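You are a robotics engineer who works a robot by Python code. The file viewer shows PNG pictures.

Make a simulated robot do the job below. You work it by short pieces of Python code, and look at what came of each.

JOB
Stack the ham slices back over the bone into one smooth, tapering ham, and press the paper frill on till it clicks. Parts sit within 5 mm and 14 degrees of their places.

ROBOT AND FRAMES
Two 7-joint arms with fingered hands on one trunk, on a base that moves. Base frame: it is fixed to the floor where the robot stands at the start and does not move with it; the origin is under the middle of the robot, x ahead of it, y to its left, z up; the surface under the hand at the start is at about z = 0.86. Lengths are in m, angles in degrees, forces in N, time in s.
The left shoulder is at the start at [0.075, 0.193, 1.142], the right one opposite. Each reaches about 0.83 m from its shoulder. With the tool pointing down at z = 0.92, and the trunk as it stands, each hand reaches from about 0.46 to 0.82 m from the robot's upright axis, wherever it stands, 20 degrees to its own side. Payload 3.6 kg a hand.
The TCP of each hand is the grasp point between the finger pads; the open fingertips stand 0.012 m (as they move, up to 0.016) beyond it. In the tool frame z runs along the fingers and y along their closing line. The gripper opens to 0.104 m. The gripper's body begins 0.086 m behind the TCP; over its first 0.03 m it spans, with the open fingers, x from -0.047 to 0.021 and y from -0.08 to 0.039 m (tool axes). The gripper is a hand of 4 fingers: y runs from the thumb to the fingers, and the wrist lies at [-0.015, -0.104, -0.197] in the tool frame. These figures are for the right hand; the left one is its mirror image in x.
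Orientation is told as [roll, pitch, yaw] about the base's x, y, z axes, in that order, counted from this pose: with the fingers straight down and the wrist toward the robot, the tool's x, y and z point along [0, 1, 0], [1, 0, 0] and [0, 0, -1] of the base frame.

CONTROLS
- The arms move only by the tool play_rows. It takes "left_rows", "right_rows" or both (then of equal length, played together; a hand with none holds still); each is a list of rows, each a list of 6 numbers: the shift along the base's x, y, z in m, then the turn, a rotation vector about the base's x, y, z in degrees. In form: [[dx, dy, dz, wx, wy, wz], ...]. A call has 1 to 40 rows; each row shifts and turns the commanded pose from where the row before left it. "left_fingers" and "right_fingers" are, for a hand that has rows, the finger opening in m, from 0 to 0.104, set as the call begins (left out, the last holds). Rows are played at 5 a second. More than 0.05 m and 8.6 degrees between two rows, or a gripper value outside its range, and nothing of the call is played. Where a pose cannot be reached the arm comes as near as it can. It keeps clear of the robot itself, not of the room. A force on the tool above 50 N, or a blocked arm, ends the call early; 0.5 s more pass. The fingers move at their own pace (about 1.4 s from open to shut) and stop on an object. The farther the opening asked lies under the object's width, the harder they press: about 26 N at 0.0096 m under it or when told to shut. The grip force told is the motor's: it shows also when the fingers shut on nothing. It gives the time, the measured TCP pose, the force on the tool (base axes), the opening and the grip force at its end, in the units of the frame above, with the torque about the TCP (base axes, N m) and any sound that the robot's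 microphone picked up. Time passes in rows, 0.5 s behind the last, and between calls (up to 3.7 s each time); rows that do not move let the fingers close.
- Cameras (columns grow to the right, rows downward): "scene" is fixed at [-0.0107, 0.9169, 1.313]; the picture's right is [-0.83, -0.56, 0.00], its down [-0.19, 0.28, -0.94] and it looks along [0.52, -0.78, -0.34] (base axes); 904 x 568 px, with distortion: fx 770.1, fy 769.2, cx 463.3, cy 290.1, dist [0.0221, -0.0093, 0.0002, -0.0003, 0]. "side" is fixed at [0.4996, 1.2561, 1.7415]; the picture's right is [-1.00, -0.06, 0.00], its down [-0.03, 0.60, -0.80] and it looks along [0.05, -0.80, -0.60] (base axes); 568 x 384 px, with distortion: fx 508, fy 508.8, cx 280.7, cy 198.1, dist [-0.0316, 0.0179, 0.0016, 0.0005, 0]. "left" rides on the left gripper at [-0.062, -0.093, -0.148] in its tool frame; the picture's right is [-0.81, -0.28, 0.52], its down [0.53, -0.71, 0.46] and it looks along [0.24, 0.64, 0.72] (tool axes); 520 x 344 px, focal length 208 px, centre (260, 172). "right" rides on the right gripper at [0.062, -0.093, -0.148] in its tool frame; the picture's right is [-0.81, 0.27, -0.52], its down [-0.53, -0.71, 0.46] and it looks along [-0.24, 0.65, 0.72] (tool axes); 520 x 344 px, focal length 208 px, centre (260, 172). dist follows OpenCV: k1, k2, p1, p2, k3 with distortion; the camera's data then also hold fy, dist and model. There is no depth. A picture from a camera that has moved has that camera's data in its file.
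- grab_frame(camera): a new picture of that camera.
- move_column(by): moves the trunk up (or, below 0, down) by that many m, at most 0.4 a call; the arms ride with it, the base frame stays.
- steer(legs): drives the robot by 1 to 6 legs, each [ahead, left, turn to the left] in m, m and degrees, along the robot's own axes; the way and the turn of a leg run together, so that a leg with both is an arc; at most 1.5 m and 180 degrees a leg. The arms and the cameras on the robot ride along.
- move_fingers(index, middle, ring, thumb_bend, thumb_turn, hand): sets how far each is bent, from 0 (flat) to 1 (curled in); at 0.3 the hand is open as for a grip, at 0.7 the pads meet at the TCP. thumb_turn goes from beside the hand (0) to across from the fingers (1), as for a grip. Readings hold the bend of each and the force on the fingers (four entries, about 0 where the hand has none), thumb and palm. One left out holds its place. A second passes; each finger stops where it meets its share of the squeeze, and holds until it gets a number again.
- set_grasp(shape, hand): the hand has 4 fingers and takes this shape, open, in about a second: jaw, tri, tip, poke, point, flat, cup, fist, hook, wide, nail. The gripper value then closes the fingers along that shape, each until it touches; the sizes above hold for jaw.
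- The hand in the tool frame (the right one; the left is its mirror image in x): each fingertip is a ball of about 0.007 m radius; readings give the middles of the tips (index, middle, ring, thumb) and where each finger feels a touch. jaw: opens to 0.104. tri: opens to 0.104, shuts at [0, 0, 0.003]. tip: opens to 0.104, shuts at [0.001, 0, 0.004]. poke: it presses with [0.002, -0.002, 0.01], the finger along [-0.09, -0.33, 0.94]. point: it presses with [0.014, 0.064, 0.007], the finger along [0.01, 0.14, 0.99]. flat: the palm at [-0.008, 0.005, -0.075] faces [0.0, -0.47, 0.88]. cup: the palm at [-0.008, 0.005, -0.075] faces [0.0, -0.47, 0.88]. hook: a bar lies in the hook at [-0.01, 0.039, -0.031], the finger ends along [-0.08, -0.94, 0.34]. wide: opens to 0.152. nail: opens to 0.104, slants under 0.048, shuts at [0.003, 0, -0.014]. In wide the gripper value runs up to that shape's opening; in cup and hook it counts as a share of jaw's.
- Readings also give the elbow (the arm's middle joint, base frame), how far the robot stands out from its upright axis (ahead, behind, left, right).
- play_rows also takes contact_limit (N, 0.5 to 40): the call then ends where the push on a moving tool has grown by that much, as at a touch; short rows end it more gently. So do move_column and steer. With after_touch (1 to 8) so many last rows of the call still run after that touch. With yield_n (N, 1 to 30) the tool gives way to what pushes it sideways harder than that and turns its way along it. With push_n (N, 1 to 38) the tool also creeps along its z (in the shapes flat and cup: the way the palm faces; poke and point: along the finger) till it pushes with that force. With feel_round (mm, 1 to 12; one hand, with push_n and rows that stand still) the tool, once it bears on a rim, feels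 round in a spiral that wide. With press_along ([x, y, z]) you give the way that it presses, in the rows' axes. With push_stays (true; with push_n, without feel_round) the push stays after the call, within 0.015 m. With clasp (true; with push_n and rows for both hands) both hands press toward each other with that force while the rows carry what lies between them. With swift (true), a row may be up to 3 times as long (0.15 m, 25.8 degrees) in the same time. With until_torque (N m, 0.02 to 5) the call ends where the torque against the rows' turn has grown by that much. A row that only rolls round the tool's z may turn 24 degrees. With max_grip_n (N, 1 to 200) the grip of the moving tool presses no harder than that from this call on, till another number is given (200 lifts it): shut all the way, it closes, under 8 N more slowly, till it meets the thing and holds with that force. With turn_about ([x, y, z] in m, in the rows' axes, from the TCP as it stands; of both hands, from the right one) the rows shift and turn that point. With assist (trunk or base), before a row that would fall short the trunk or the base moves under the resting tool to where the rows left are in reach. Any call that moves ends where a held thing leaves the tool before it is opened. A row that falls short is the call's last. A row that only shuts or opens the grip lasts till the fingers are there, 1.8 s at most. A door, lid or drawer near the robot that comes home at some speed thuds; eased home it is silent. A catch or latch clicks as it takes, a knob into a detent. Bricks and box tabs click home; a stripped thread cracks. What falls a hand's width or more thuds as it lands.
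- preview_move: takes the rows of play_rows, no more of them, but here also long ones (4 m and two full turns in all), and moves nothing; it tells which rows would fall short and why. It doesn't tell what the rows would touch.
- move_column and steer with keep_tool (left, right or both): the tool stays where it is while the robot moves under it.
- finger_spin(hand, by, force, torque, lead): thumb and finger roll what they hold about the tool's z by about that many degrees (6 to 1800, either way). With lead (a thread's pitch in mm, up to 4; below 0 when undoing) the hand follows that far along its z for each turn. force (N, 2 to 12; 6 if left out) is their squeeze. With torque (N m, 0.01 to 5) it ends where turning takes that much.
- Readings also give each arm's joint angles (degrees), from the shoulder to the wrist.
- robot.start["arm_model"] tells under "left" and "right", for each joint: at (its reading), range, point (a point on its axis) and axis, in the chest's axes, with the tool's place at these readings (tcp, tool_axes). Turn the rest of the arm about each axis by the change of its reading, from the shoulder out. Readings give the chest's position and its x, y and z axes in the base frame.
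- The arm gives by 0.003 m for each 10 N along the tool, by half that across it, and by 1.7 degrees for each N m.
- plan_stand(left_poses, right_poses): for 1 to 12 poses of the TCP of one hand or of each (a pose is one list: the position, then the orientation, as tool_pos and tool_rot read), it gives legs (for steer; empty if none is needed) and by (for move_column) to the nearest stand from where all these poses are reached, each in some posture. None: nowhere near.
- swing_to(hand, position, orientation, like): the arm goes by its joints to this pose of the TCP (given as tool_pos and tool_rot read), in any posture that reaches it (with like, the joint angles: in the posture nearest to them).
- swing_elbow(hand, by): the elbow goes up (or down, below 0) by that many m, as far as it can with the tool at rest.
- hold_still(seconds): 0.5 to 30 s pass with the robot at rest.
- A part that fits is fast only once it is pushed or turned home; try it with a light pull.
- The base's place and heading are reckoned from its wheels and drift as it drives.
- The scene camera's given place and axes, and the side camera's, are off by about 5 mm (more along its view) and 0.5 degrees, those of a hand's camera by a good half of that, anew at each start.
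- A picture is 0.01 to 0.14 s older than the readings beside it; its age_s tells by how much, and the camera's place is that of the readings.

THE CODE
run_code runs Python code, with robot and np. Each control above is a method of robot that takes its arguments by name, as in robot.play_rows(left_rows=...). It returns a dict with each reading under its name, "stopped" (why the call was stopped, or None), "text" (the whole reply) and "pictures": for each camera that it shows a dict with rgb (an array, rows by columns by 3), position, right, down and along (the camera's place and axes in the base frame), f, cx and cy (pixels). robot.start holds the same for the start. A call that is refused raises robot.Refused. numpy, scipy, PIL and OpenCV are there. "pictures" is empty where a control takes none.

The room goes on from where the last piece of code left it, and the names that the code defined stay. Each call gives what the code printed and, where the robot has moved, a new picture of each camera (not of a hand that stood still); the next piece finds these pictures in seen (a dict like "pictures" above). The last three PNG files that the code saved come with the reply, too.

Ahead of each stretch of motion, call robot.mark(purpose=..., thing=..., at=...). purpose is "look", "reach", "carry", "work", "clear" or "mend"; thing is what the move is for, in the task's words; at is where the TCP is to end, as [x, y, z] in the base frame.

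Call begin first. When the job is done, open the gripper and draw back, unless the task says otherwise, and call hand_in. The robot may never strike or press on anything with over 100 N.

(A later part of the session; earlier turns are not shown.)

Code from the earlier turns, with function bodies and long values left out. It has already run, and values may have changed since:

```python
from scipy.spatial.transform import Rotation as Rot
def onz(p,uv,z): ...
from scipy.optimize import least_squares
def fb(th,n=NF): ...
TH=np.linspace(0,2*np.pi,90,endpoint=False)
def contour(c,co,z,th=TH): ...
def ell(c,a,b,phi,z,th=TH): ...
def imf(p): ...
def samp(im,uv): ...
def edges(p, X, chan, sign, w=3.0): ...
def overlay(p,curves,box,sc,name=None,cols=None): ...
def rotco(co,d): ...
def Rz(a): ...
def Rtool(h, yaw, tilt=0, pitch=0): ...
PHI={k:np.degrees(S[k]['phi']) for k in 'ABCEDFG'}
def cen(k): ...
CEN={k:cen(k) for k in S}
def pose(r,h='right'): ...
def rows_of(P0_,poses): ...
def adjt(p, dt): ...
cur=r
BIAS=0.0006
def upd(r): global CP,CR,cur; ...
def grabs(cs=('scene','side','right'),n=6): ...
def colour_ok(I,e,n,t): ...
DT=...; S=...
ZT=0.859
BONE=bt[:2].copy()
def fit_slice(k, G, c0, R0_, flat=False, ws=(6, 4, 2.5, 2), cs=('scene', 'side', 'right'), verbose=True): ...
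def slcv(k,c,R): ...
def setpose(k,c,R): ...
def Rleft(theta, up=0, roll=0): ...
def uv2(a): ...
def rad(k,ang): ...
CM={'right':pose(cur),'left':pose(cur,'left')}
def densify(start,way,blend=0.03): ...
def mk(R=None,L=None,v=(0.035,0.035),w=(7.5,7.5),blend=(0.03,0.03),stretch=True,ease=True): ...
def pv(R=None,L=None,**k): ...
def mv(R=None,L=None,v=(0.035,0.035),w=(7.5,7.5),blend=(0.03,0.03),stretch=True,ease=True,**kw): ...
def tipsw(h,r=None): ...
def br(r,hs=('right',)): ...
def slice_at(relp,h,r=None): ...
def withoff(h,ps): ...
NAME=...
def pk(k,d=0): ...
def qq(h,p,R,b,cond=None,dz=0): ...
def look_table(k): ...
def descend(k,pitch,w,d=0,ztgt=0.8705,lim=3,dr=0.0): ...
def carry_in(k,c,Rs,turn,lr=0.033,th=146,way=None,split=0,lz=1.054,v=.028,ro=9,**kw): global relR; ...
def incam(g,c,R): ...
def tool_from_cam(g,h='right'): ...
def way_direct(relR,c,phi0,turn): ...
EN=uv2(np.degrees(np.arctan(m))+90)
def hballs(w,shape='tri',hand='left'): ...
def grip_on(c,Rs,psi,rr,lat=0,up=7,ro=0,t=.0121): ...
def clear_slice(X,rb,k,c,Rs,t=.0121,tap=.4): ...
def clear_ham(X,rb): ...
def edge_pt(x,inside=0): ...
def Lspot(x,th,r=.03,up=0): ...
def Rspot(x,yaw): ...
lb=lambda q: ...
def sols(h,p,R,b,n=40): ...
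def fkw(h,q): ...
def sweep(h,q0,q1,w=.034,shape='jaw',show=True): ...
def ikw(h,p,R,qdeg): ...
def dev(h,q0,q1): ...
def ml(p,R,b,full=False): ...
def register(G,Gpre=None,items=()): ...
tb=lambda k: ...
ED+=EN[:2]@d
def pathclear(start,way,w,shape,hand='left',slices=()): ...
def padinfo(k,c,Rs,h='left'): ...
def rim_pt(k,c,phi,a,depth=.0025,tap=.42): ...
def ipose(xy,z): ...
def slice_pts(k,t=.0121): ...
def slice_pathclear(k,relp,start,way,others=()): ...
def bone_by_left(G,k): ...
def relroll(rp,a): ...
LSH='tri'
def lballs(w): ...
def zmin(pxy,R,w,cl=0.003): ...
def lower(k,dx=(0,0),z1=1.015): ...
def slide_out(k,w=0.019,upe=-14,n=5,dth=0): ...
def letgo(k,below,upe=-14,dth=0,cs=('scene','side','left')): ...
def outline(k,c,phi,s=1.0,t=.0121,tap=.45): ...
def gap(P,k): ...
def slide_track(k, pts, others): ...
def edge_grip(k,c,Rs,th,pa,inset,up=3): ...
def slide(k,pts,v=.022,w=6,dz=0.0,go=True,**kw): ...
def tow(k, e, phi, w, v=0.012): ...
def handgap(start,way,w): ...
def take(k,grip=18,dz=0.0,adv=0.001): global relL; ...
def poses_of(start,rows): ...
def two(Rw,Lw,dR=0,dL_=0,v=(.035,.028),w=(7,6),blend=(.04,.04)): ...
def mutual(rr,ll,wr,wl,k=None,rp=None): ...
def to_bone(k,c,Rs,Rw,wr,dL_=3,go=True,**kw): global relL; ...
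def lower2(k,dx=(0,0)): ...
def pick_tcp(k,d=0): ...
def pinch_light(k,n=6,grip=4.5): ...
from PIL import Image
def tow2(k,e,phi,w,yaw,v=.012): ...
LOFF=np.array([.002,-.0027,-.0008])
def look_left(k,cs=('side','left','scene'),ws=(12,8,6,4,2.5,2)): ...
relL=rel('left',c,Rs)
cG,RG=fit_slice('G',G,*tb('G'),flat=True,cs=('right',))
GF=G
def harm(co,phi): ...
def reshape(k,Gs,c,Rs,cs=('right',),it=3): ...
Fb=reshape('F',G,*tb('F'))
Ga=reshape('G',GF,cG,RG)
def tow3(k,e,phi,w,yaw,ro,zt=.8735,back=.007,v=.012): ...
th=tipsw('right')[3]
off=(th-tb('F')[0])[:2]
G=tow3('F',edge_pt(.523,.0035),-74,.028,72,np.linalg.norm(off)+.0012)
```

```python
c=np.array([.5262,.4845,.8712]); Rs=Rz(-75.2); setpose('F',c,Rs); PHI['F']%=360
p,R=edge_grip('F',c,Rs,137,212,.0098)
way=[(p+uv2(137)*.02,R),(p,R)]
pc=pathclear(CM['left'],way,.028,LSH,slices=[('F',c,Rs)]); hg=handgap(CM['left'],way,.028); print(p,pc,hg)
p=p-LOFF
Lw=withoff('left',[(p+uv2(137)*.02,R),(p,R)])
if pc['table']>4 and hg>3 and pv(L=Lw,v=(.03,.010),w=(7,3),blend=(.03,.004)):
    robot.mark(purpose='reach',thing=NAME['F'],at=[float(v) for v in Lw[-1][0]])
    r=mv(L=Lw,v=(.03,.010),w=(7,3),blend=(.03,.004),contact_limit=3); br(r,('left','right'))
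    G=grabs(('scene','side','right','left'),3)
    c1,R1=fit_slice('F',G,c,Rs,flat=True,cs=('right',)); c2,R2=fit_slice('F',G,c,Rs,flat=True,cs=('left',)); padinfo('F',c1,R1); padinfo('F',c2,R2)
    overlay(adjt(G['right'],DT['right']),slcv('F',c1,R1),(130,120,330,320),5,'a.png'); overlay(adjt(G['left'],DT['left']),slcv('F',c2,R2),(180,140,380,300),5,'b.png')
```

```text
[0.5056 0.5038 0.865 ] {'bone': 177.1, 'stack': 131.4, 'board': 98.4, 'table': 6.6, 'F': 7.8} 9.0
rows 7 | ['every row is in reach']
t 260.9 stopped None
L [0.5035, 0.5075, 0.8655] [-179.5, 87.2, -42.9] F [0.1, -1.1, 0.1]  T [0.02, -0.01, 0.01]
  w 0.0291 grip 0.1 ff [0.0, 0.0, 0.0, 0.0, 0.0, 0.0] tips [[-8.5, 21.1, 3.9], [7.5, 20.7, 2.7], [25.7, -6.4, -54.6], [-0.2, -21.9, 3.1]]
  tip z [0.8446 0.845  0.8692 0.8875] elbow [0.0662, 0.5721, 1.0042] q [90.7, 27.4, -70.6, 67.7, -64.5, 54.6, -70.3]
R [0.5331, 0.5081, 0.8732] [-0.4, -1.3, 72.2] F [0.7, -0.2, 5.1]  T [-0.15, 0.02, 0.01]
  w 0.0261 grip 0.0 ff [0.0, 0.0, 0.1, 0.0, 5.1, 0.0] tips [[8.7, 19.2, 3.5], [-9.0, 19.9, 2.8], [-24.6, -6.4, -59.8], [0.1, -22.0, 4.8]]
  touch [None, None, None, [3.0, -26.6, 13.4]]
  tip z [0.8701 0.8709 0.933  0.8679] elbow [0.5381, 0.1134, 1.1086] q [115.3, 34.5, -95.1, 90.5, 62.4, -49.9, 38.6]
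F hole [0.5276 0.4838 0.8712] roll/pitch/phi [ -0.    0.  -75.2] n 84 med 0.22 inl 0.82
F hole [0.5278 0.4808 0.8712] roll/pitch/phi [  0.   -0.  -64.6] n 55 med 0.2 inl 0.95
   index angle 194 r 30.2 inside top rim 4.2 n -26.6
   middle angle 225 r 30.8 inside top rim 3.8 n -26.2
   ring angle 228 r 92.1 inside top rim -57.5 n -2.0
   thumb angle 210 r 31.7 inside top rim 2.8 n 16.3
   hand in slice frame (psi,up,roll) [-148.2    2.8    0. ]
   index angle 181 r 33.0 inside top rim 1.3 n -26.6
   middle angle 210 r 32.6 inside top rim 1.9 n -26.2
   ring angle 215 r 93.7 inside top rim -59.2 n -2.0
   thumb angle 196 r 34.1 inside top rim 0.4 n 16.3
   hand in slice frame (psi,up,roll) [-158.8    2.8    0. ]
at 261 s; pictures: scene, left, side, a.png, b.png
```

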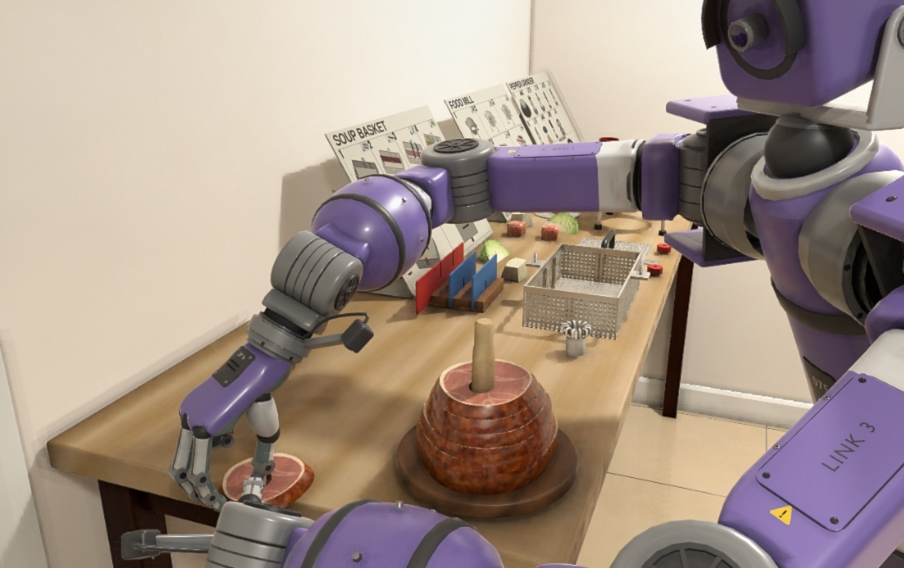

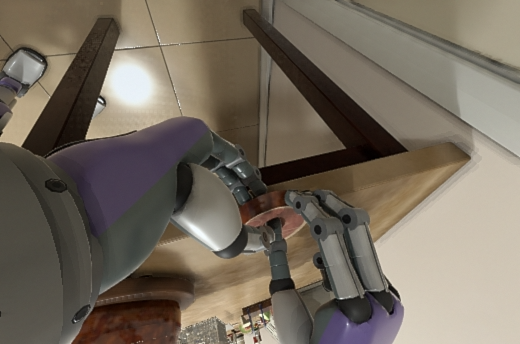

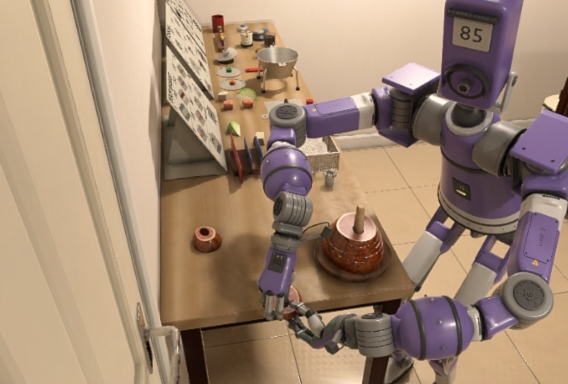

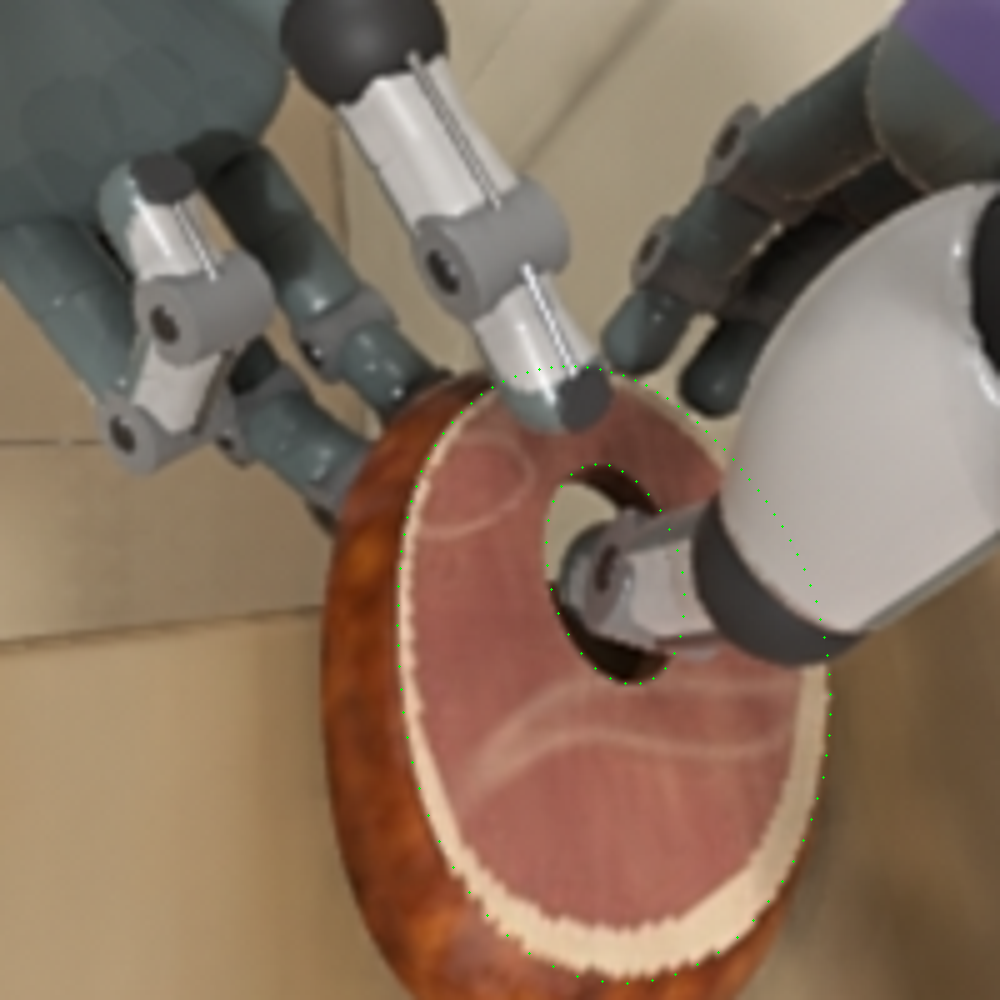

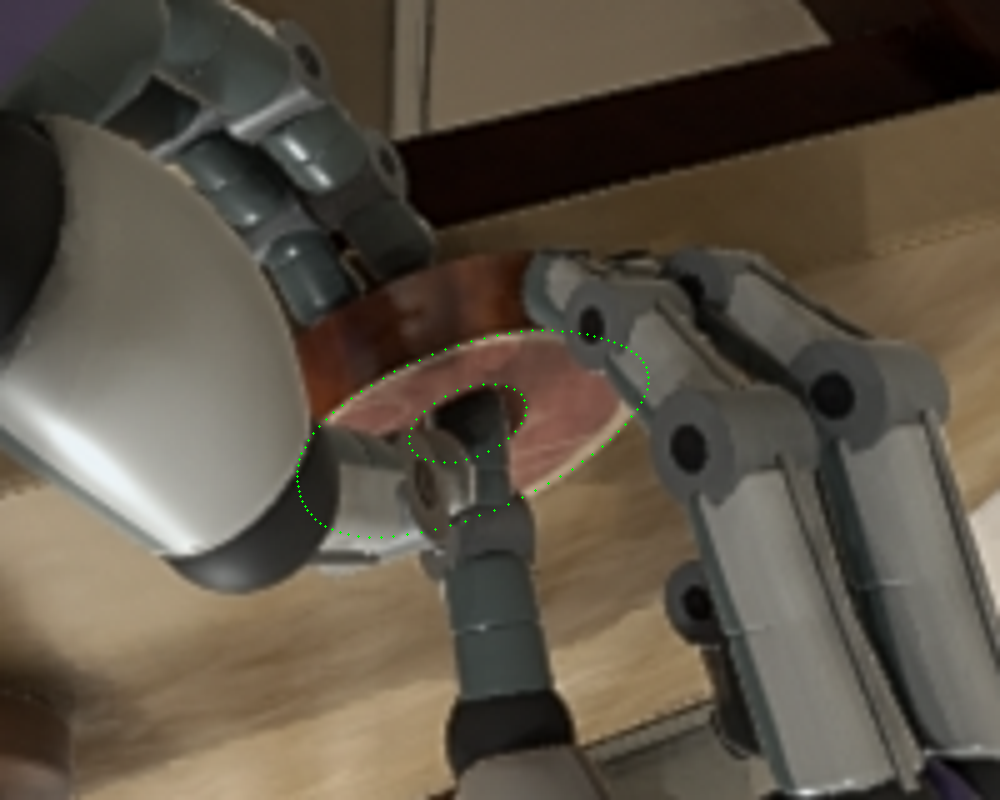

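```python
o=take('F',grip=16,adv=.004)
```

```text
t 262.6 stopped None
L [0.5074, 0.5045, 0.865] [180.0, 87.3, -43.3] F [0.1, 0.1, 1.2] [-0.11, -0.06, -0.05] T [0.01, 0.02, -0.01]
  w 0.0079 grip 16.2 ff [7.6, 6.9, 0.0, 0.0, 13.4, 0.0] tips [[-9.1, 9.3, 3.3], [8.1, 11.0, 4.1], [25.7, -7.8, -59.9], [-0.4, -11.5, 1.3]]
  touch [[-8.9, 6.3, 3.8], [8.1, 6.1, 4.0], None, [-0.5, -5.6, 2.0]]
  tip z [0.8559 0.8542 0.87   0.8765] elbow [0.068, 0.5723, 1.0024] q [90.8, 26.8, -70.7, 67.6, -64.8, 54.4, -69.9]
t 264.1 stopped None
R [0.5298, 0.4951, 0.9215] [-0.3, -1.5, 72.0] F [-1.0, -0.5, -0.2]  T [0.0, 0.01, 0.05]
  w 0.0282 grip 0.0 ff [0.1, 0.0, 0.1, 0.0, 0.0, 0.0] tips [[9.3, 21.1, 4.1], [-8.7, 22.0, 4.3], [-24.3, -7.1, -56.2], [0.1, -21.7, 3.0]]
  tip z [0.9179 0.9178 0.9776 0.9179] elbow [0.5448, 0.0959, 1.1307] q [119.3, 37.7, -92.3, 95.6, 66.1, -55.0, 37.9]
L [0.5076, 0.5049, 0.8651] [179.7, 87.3, -43.5] F [0.1, 0.8, 0.8]  T [0.01, 0.03, -0.02]
  w 0.0074 grip 15.9 ff [7.3, 7.1, 0.1, 0.0, 13.7, 0.0] tips [[-9.1, 9.3, 3.3], [8.9, 10.2, 4.0], [25.4, -3.7, -66.0], [-0.4, -11.5, 1.3]]
  touch [[-8.8, 4.9, 3.6], [9.7, 6.5, 3.9], None, [1.0, -6.2, 2.7]]
  tip z [0.856  0.8551 0.8657 0.8766] elbow [0.068, 0.5723, 1.0024] q [90.8, 26.8, -70.7, 67.6, -64.7, 54.4, -69.9]
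F hole [0.5265 0.4847 0.872 ] roll/pitch/phi [  1.1   0.1 -73.6] n 280 med 0.23 inl 0.97
F hole [0.523  0.4854 0.8752] roll/pitch/phi [  1.2  -0.2 -74.5] n 82 med 0.11 inl 1.0
   index angle 181 r 24.5 inside top rim 9.8 n -19.1
   middle angle 227 r 21.1 inside top rim 13.5 n -19.7
   ring angle 225 r 93.4 inside top rim -58.8 n -7.9
   thumb angle 202 r 24.2 inside top rim 10.3 n 1.7
   hand in slice frame (psi,up,roll) [-148.7    1.9   -1. ]
at 264 s; pictures: scene, right, left, side, a.png, b.png
```

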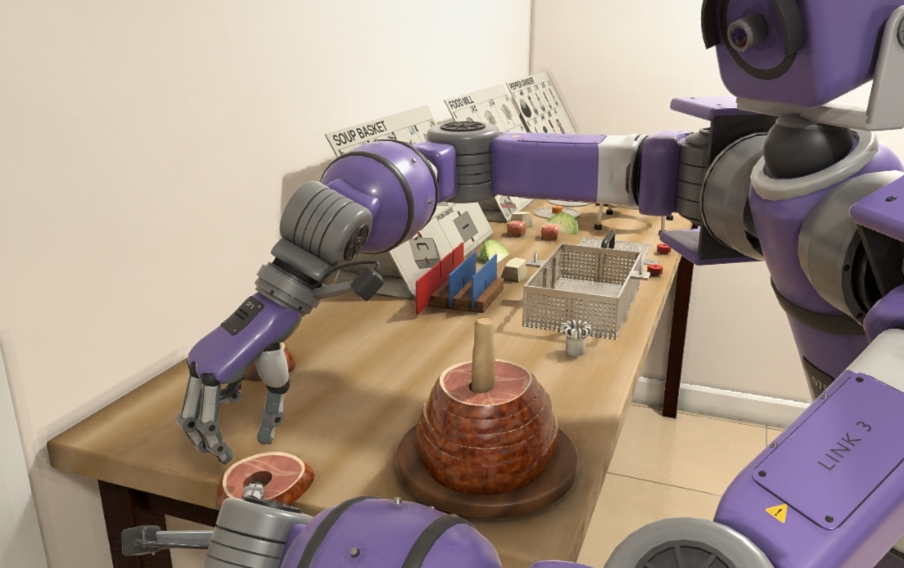

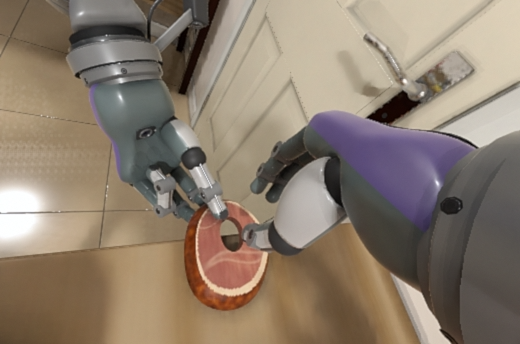

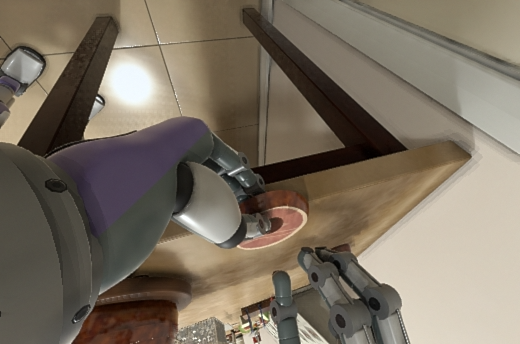

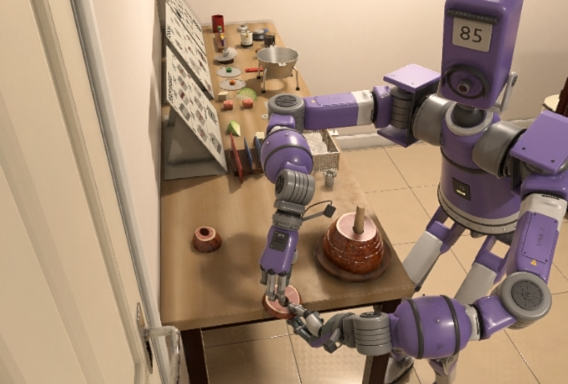

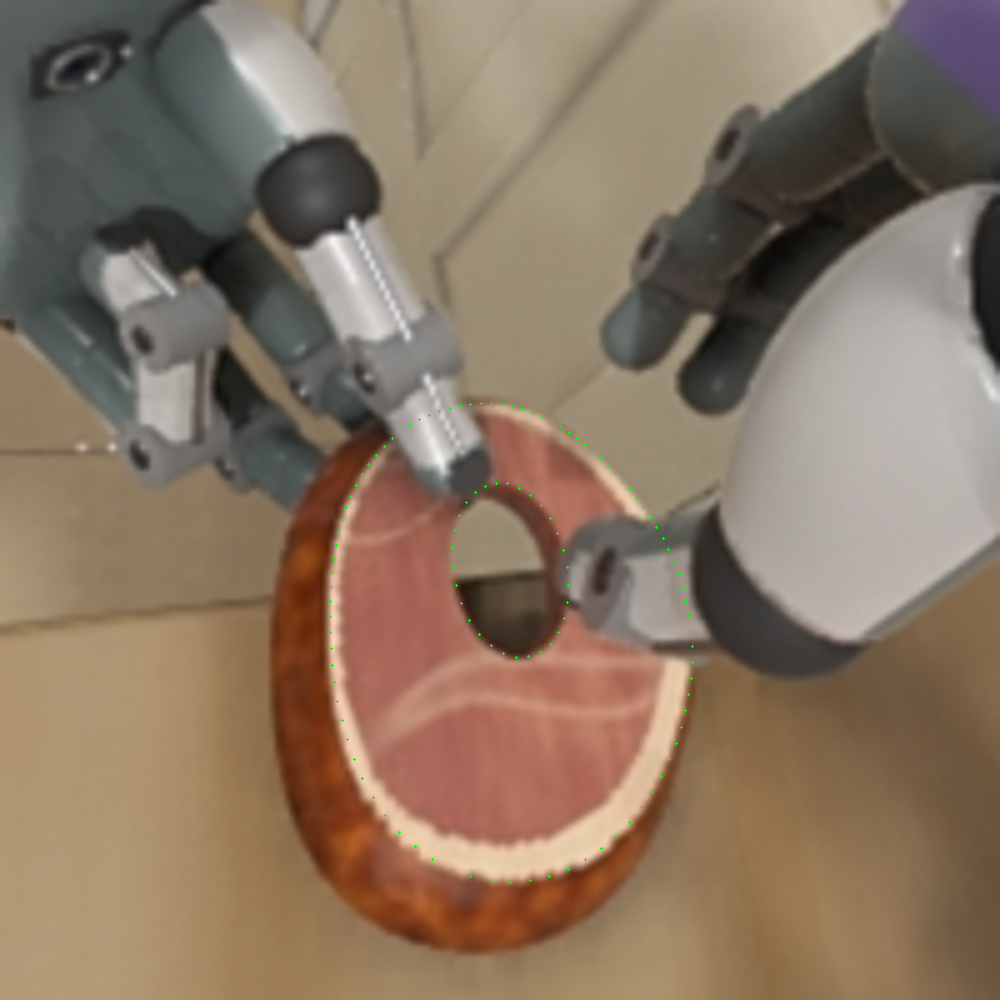

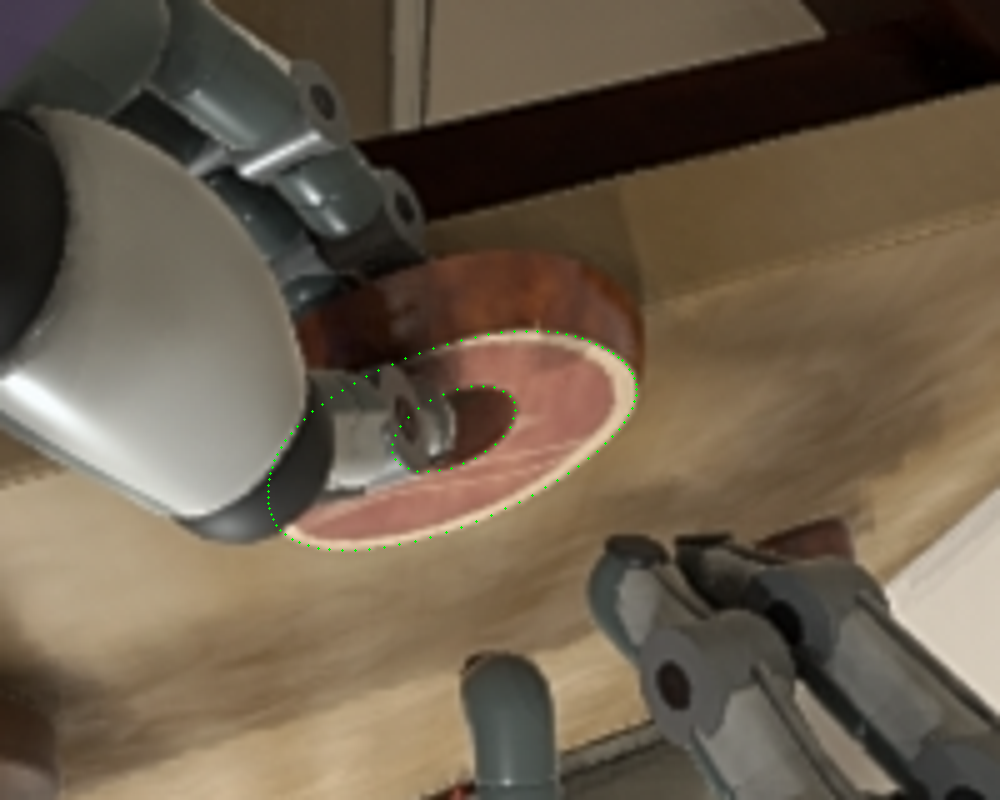

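```python
oF=o
def ringsG(c,phi,prof):
    co=rotco(S['G']['co'],np.radians(phi)-S['G']['phi']); return [contour(c[:2],co*s,c[2]-h) for h,s in prof]
cGt,RGt=tb('G'); s_b=S['F']['co'][0]/S['G']['co'][0]; print(s_b)
prof=[(h,1+(s_b-1)*h/.026) for h in (0,.0065,.013,.0195,.026)]
overlay(adjt(GF['right'],DT['right']),ringsG(cGt,PHI['G'],prof),(128,90,228,185),10,'a.png')
overlay(adjt(GF['scene'],DT['scene']),ringsG(np.array([.7436,.2748,.8852]),PHI['G'],prof),(228,330,304,390),14,'b.png')
Image.fromarray(GF['scene']['rgb'].astype(np.uint8)).crop((228,330,304,390)).resize((76*14,60*14),Image.BICUBIC).save('c.png')
```

```text
1.4999982391903117
at 264 s; pictures: a.png, b.png, c.png
```

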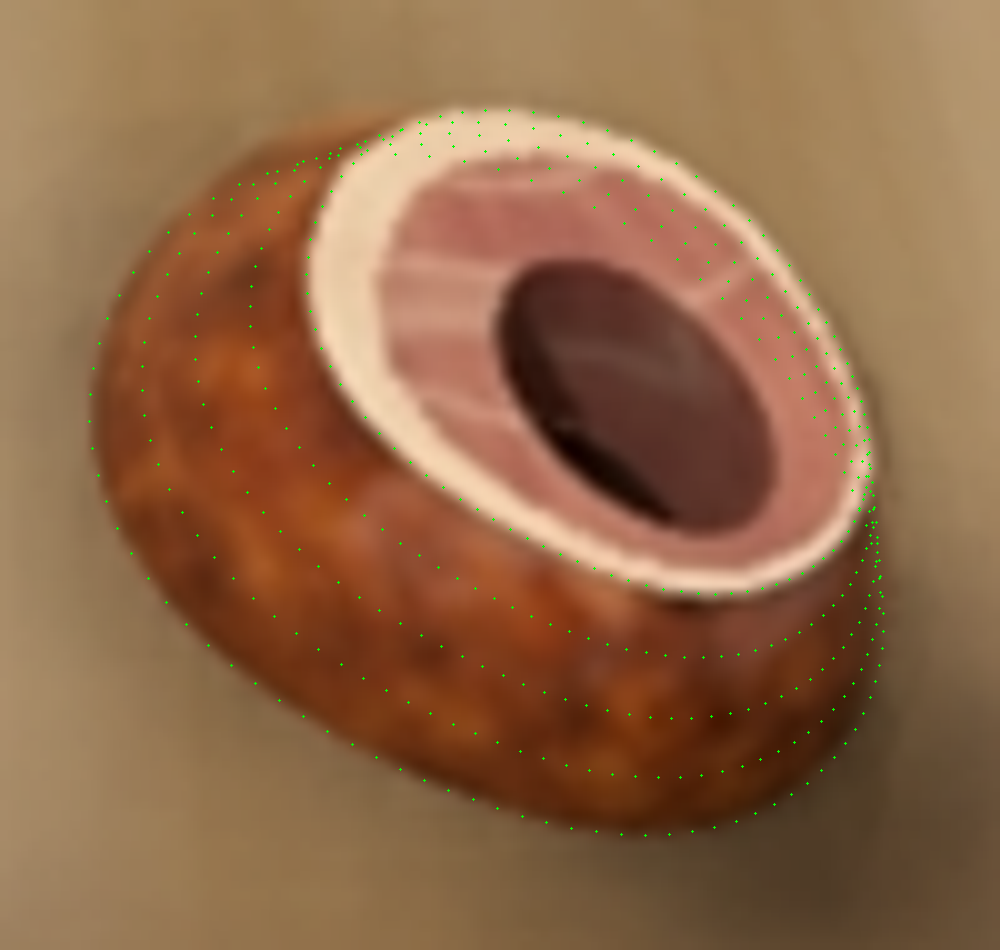

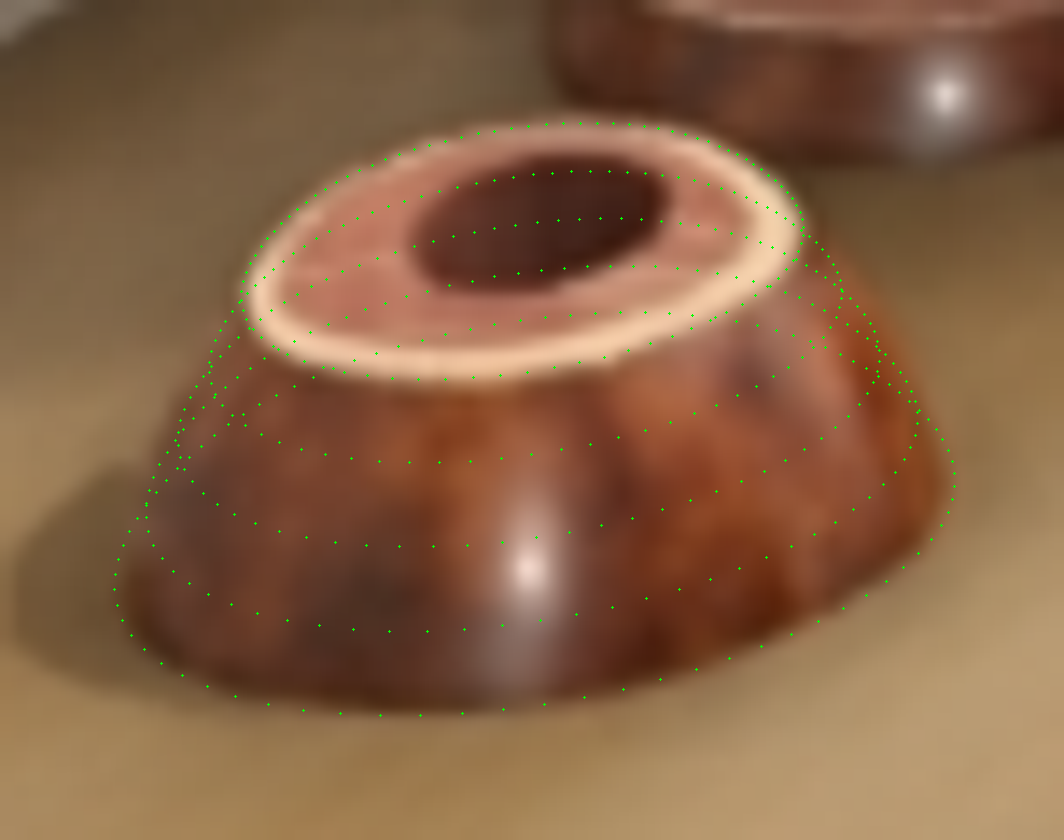

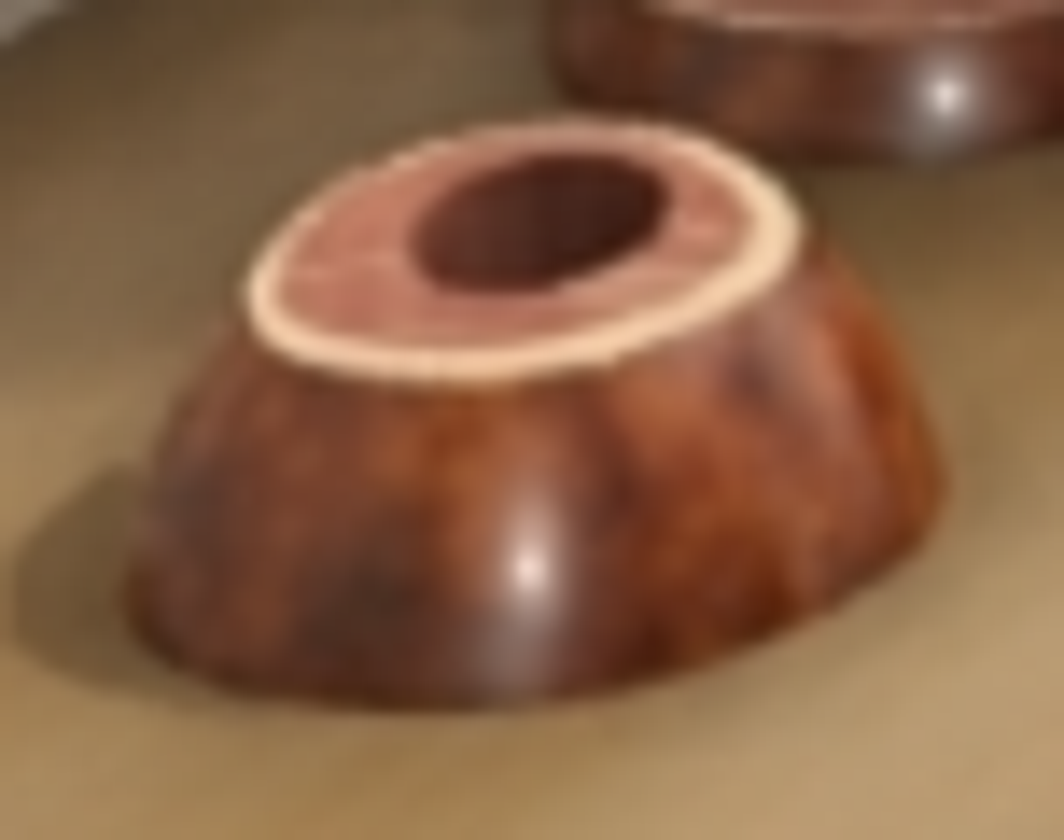

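```python
b=cur['robot x, y, heading']; cG,_=tb('G')
def follow(h,start,way,q=None,show=4):
    q=np.array(cur[h+'_joint angles'],float) if q is None else np.array(q,float)
    P_,RR_=densify(start,way,.03); idx=list(range(0,len(P_),max(1,len(P_)//24)))+[len(P_)-1]
    for n,i in enumerate(idx):
        qr,e=ikw(h,P_[i],RR_[i].as_matrix(),q); q=np.degrees(qr)
        if n%show==0 or i==idx[-1]: print(np.round(P_[i],3),np.round(q),'err',np.round(e,4),'elbow',np.round(fkw(h,qr)[2][3],2))
    return q
for psi in (180,210,240):
    yaw=PHI['G']+psi-360; R=Rtool('right',yaw,0,-10); P=cG+uv2(yaw)*.02
    way=[(np.array([.60,.46,.975]),Rtool('right',55,0,-4)),(P+[-.03,.04,.08],Rtool('right',yaw+15,0,-9)),(P+[0,0,.03],R),(P,R)]
    print('psi',psi,'yaw',round(yaw),qq('right',P,R,b)); pv(R=way)
for th in (135,140,145,150):
    R=Rleft(th,-1); p=np.array([*BONE,1.022])+uv2(th)*.0225
    print(th,ml(p,R,b,True),ml(p+[0,0,.045],R,b,True))
for th in (104,115,125,135):
    R=Rleft(th,-1); p=edge_pt(.54,.003)+[0,0,.872]+uv2(th)*.0225
    print('edge',th,ml(p,R,b,True),ml(p+uv2(th)*.06,R,b,True))
```

```text
psi 180 yaw -55 ([120.0, 35.0, -107.0, 61.0, 60.0, -103.0, 125.0], 11, [0.54, 0.11, 1.13])
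rows 20 | ['every row is in reach']
psi 210 yaw -25 ([113.0, 48.0, -94.0, 82.0, 41.0, -93.0, 107.0], 21, [0.55, 0.04, 1.11])
rows 16 | ['every row is in reach']
psi 240 yaw 5 ([110.0, 59.0, -90.0, 93.0, 37.0, -72.0, 85.0], 42, [0.54, -0.02, 1.11])
rows 13 | ['every row is in reach']
135 ([128.0, 54.0, -102.0, 136.0, -77.0, 32.0, -16.0], 8) ([140.0, 54.0, -105.0, 135.0, -66.0, 32.0, -19.0], 8)
140 ([163.0, 40.0, -141.0, 139.0, -36.0, 2.0, -47.0], 4) ([134.0, 55.0, -97.0, 139.0, -80.0, 35.0, -2.0], 4)
145 ([98.0, 53.0, -69.0, 143.0, -104.0, 50.0, 10.0], 0) ([136.0, 55.0, -99.0, 143.0, -92.0, 34.0, 14.0], 1)
150 (None, -1) (None, -1)
edge 104 (None, -1) (None, -1)
edge 115 (None, -1) (None, -1)
edge 125 ([95.0, 13.0, -64.0, 43.0, -69.0, 74.0, -84.0], 35) ([96.0, 17.0, -64.0, 38.0, -66.0, 79.0, -90.0], 35)
edge 135 ([91.0, 21.0, -65.0, 62.0, -73.0, 61.0, -67.0], 44) ([90.0, 28.0, -64.0, 64.0, -70.0, 64.0, -72.0], 50)
at 264 s; pictures: scene, side
```

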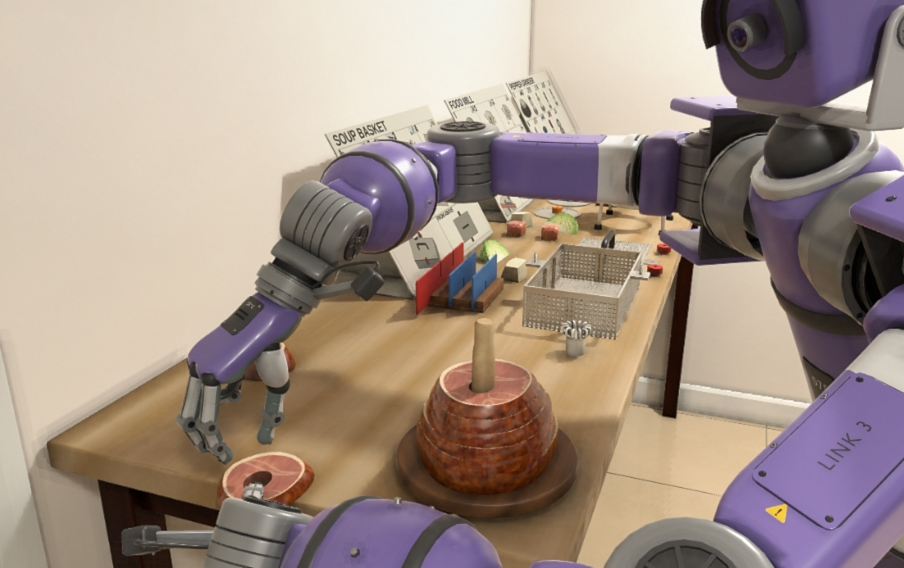

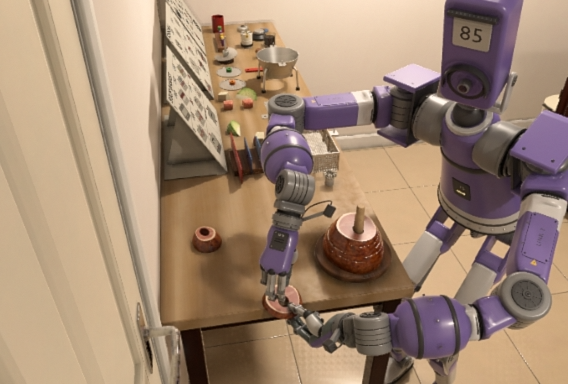

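```python
def g_tcp(d=30,z=.879,pitch=-5):
    s=S['G']; a,b_=s['a']-.0065,s['b']-.0065; e=uv2(180+d)[:2]
    sp=np.array([a*a*e[0],b_*b_*e[1]])/np.hypot(a*e[0],b_*e[1]); m=sp+e*.0130
    yaw=PHI['G']+180+d-360; R=Rtool('right',yaw,0,pitch)
    mid=np.r_[np.array(s['c'])+Rz(PHI['G'])[:2,:2]@m,z-.0035]
    return mid-R@[0,0,.0035],R,yaw
P,R,yaw=g_tcp(); print(P,yaw)
c,Rs=oF[0],oF[1]; PT=-80
Rw=withoff('right',[(np.array([.60,.46,.975]),Rtool('right',55,0,-3)),(P+[-.02,.03,.085],Rtool('right',yaw+12,0,-5)),(P+[0,0,.036],R)])
o2=to_bone('F',c,Rs,Rw,.028,dL_=4,right_fingers=0.020)
print(slice_at(relL,'left')[0])
```

```text
[0.7616 0.263  0.879 ] -25.34277124510379
mutual [46, 67, 85, 97, 93, 86, 93, 104, 118, 109, 109, 122, 127, 135, 152, 173, 190, 199] slice {'bone': 21.7, 'stack': 72.1, 'board': 78.8, 'table': 2.3} hand {'bone': 12.8, 'stack': 42.7, 'board': 81.5, 'table': 6.9} right {'bone': 102.1, 'stack': 118.8, 'board': 121.6, 'table': 46.8, 'G': 20.7} [130.4   5.6  -0.8]
18 ['every row is in reach']
t 268.2 stopped None
L [0.3428, 0.3544, 1.059] [173.3, 84.2, -56.2] F [-0.1, 0.2, -0.5]  T [0.02, 0.05, 0.02]
  w 0.0076 grip 16.6 ff [7.7, 6.7, 0.0, 0.0, 13.9, 0.1] tips [[-9.1, 9.3, 3.3], [8.9, 10.2, 4.0], [25.4, -3.7, -66.0], [-0.7, -10.8, 2.5]]
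  touch [[-8.5, 5.1, 4.2], [8.7, 5.6, 4.1], None, [0.2, -6.6, 1.6]]
  tip z [1.05   1.0494 1.0564 1.07  ] elbow [-0.0614, 0.6137, 1.0876] q [102.7, 55.0, -68.9, 131.3, -69.6, 46.8, -26.7]
R [0.7584, 0.2654, 0.915] [0.1, -5.0, -25.1] F [0.3, 0.3, 0.0]  T [0.02, 0.02, 0.02]
  w 0.0194 grip 0.1 ff [0.0, 0.0, 0.0, 0.1, 0.0, 0.1] tips [[9.6, 16.8, 4.5], [-9.2, 16.7, 4.5], [-24.7, -6.6, -54.9], [-0.2, -17.9, 2.8]]
  tip z [0.912  0.912  0.9691 0.9107] elbow [0.5493, 0.0315, 1.1361] q [120.8, 49.9, -97.0, 82.5, 50.1, -93.1, 103.3]
F hole [0.36   0.3333 1.0674] roll/pitch/phi [ -2.   -3.3 -79.2] n 218 med 0.39 inl 0.82
F hole [0.3585 0.3326 1.0675] roll/pitch/phi [ -2.4  -4.  -69.7] n 194 med 0.34 inl 0.86
   index angle 185 r 25.8 inside top rim 8.6 n -16.1
   middle angle 228 r 23.9 inside top rim 10.6 n -17.8
   ring angle 224 r 96.7 inside top rim -62.1 n -9.4
   thumb angle 207 r 25.7 inside top rim 8.8 n 3.5
   hand in slice frame (psi,up,roll) [-150.5    3.8    2.7]
[0.3591 0.3326 1.0674]
at 268 s; pictures: scene, right, left, side, a.png, b.png, c.png
```

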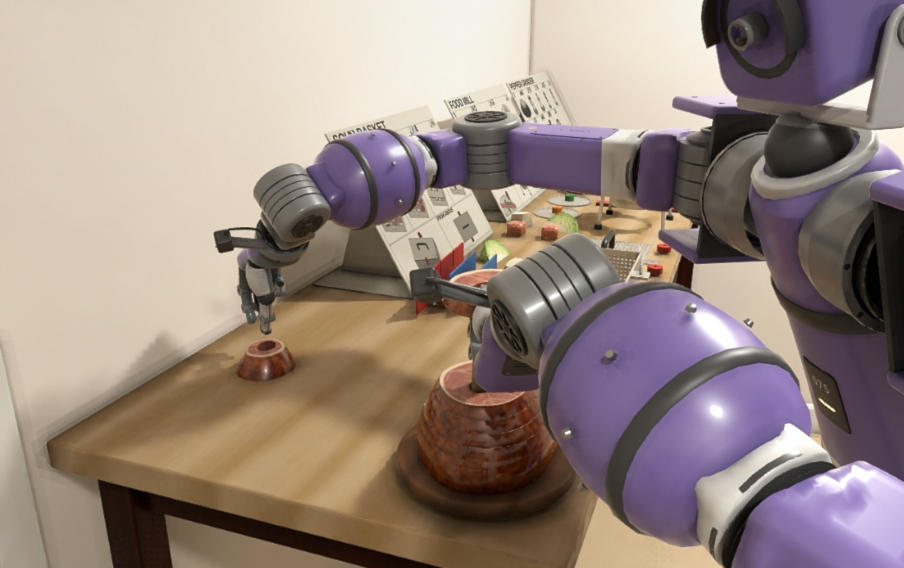

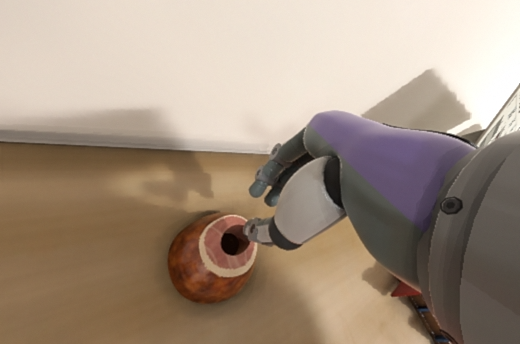

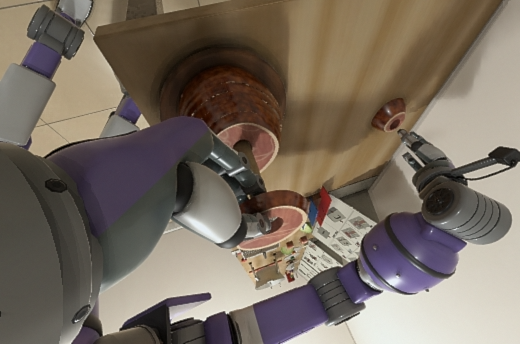

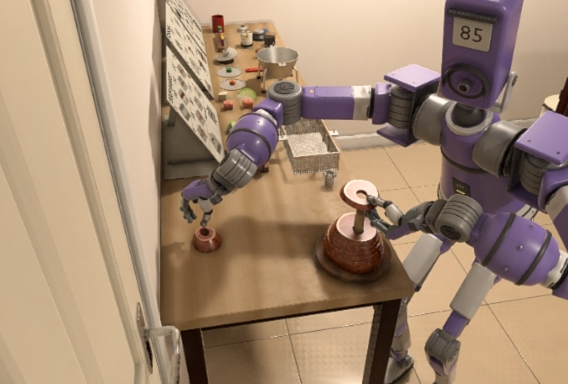

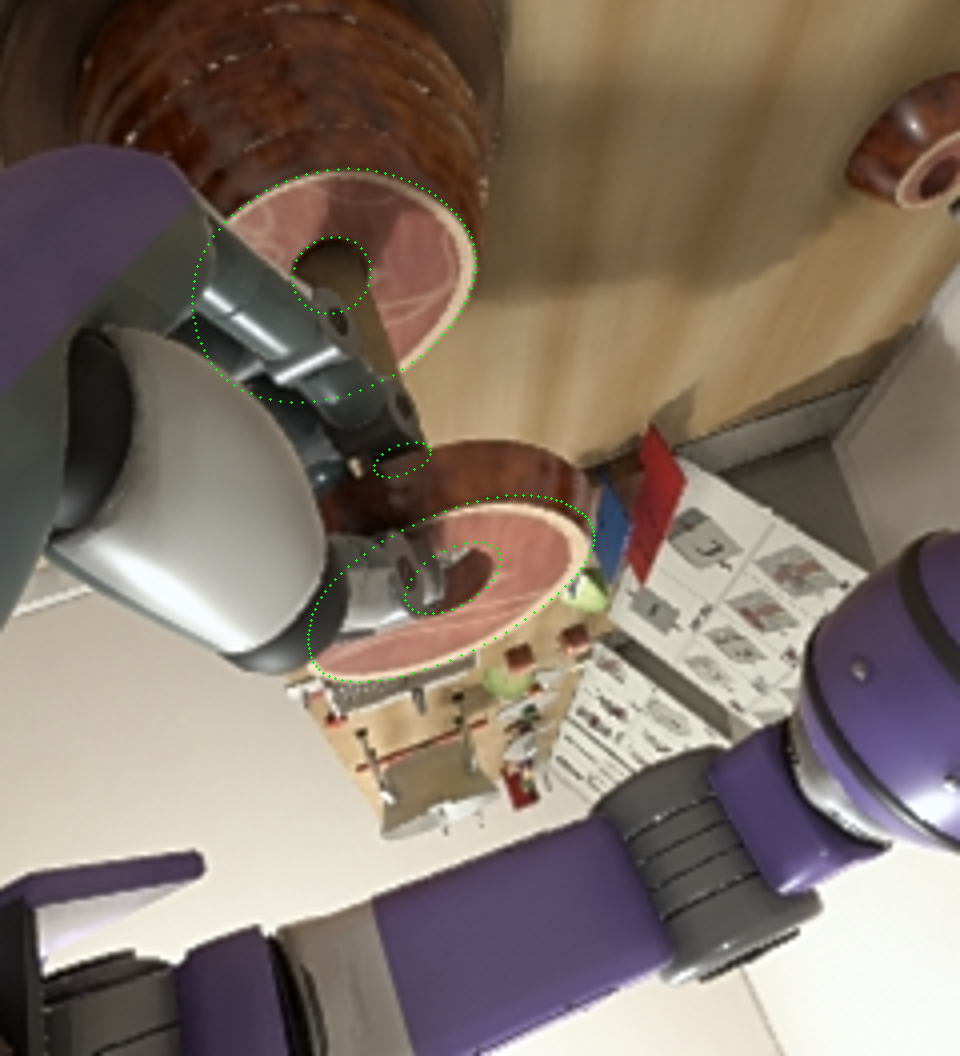

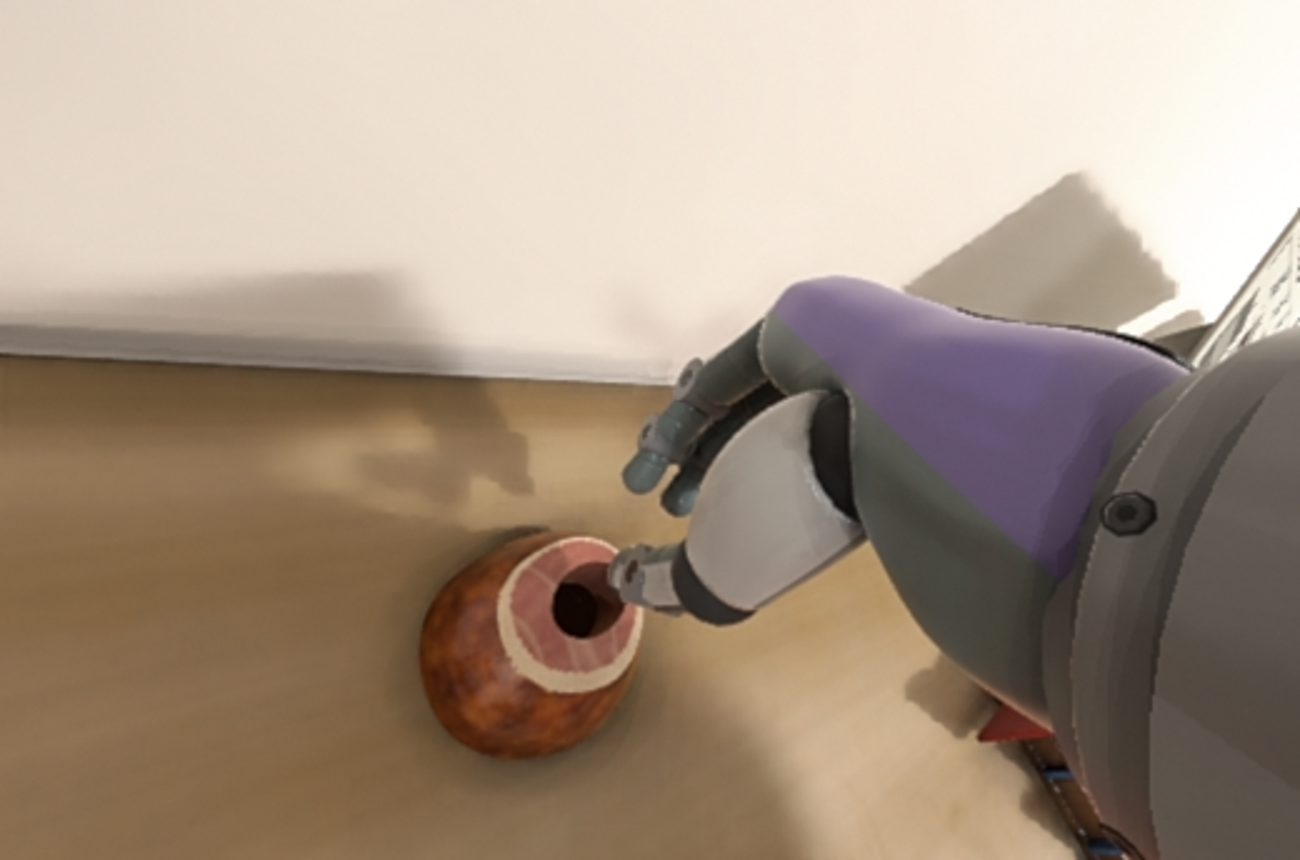

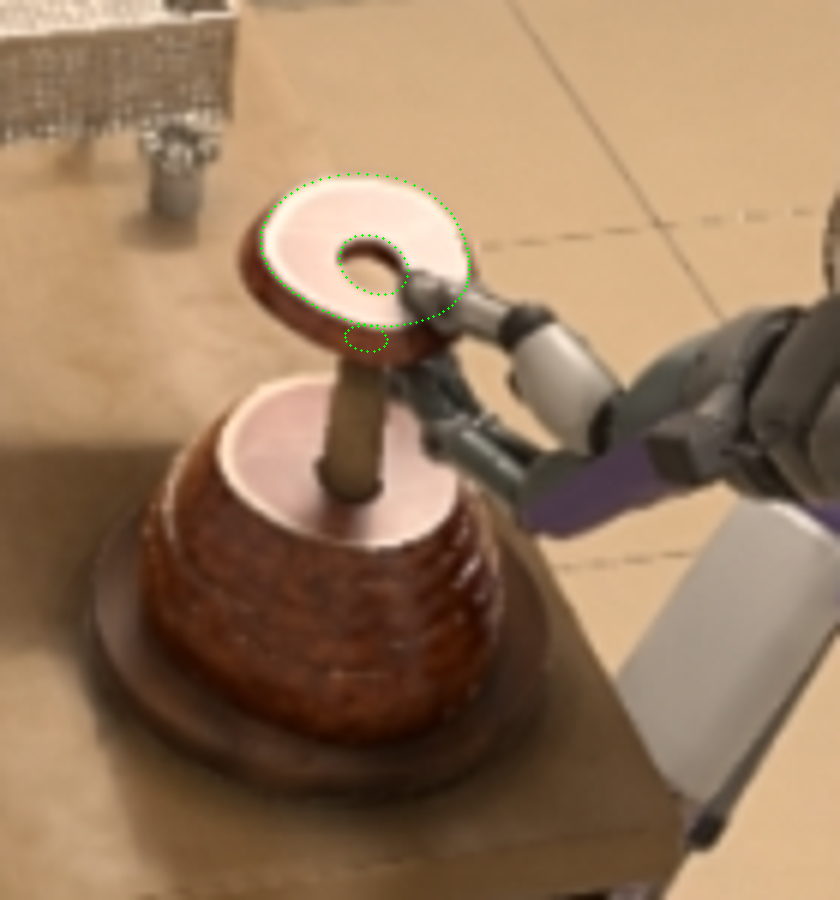

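```python
cp,Rp=slice_at(relL,'left'); print(cp,Rot.from_matrix(Rp).as_euler('xyz',degrees=True).round(1))
c,Rs=fit_slice('F',G,cp,Rp,cs=('side','left','scene'),ws=(4,3,2,1.5)); c2,R2=fit_slice('F',G,cp,Rp,cs=('left',),ws=(4,3,2,1.5)); padinfo('F',c,Rs)
d=bone_by_left(G,'D')
overlay(adjt(G['left'],DT['left']),slcv('F',c,Rs),(200,160,340,280),7,'a.png'); overlay(adjt(G['side'],DT['side']),slcv('F',c,Rs),(320,165,400,235),12,'c.png')
```

```text
[0.3591 0.3326 1.0674] [  2.1  -2.9 -80. ]
F hole [0.3579 0.3335 1.0677] roll/pitch/phi [ -2.7  -2.7 -70.7] n 208 med 0.41 inl 0.9
F hole [0.3577 0.3324 1.0677] roll/pitch/phi [  0.8  -3.3 -80.7] n 82 med 0.11 inl 0.98
   index angle 172 r 25.0 inside top rim 9.1 n -16.5
   middle angle 217 r 22.0 inside top rim 12.6 n -18.2
   ring angle 215 r 94.8 inside top rim -60.2 n -10.2
   thumb angle 195 r 24.3 inside top rim 10.1 n 3.1
   hand in slice frame (psi,up,roll) [-159.     4.2    2.8]
left cam sees stack offset [-0.5 -0.6] phi -73.9
at 268 s; pictures: a.png, c.png
```

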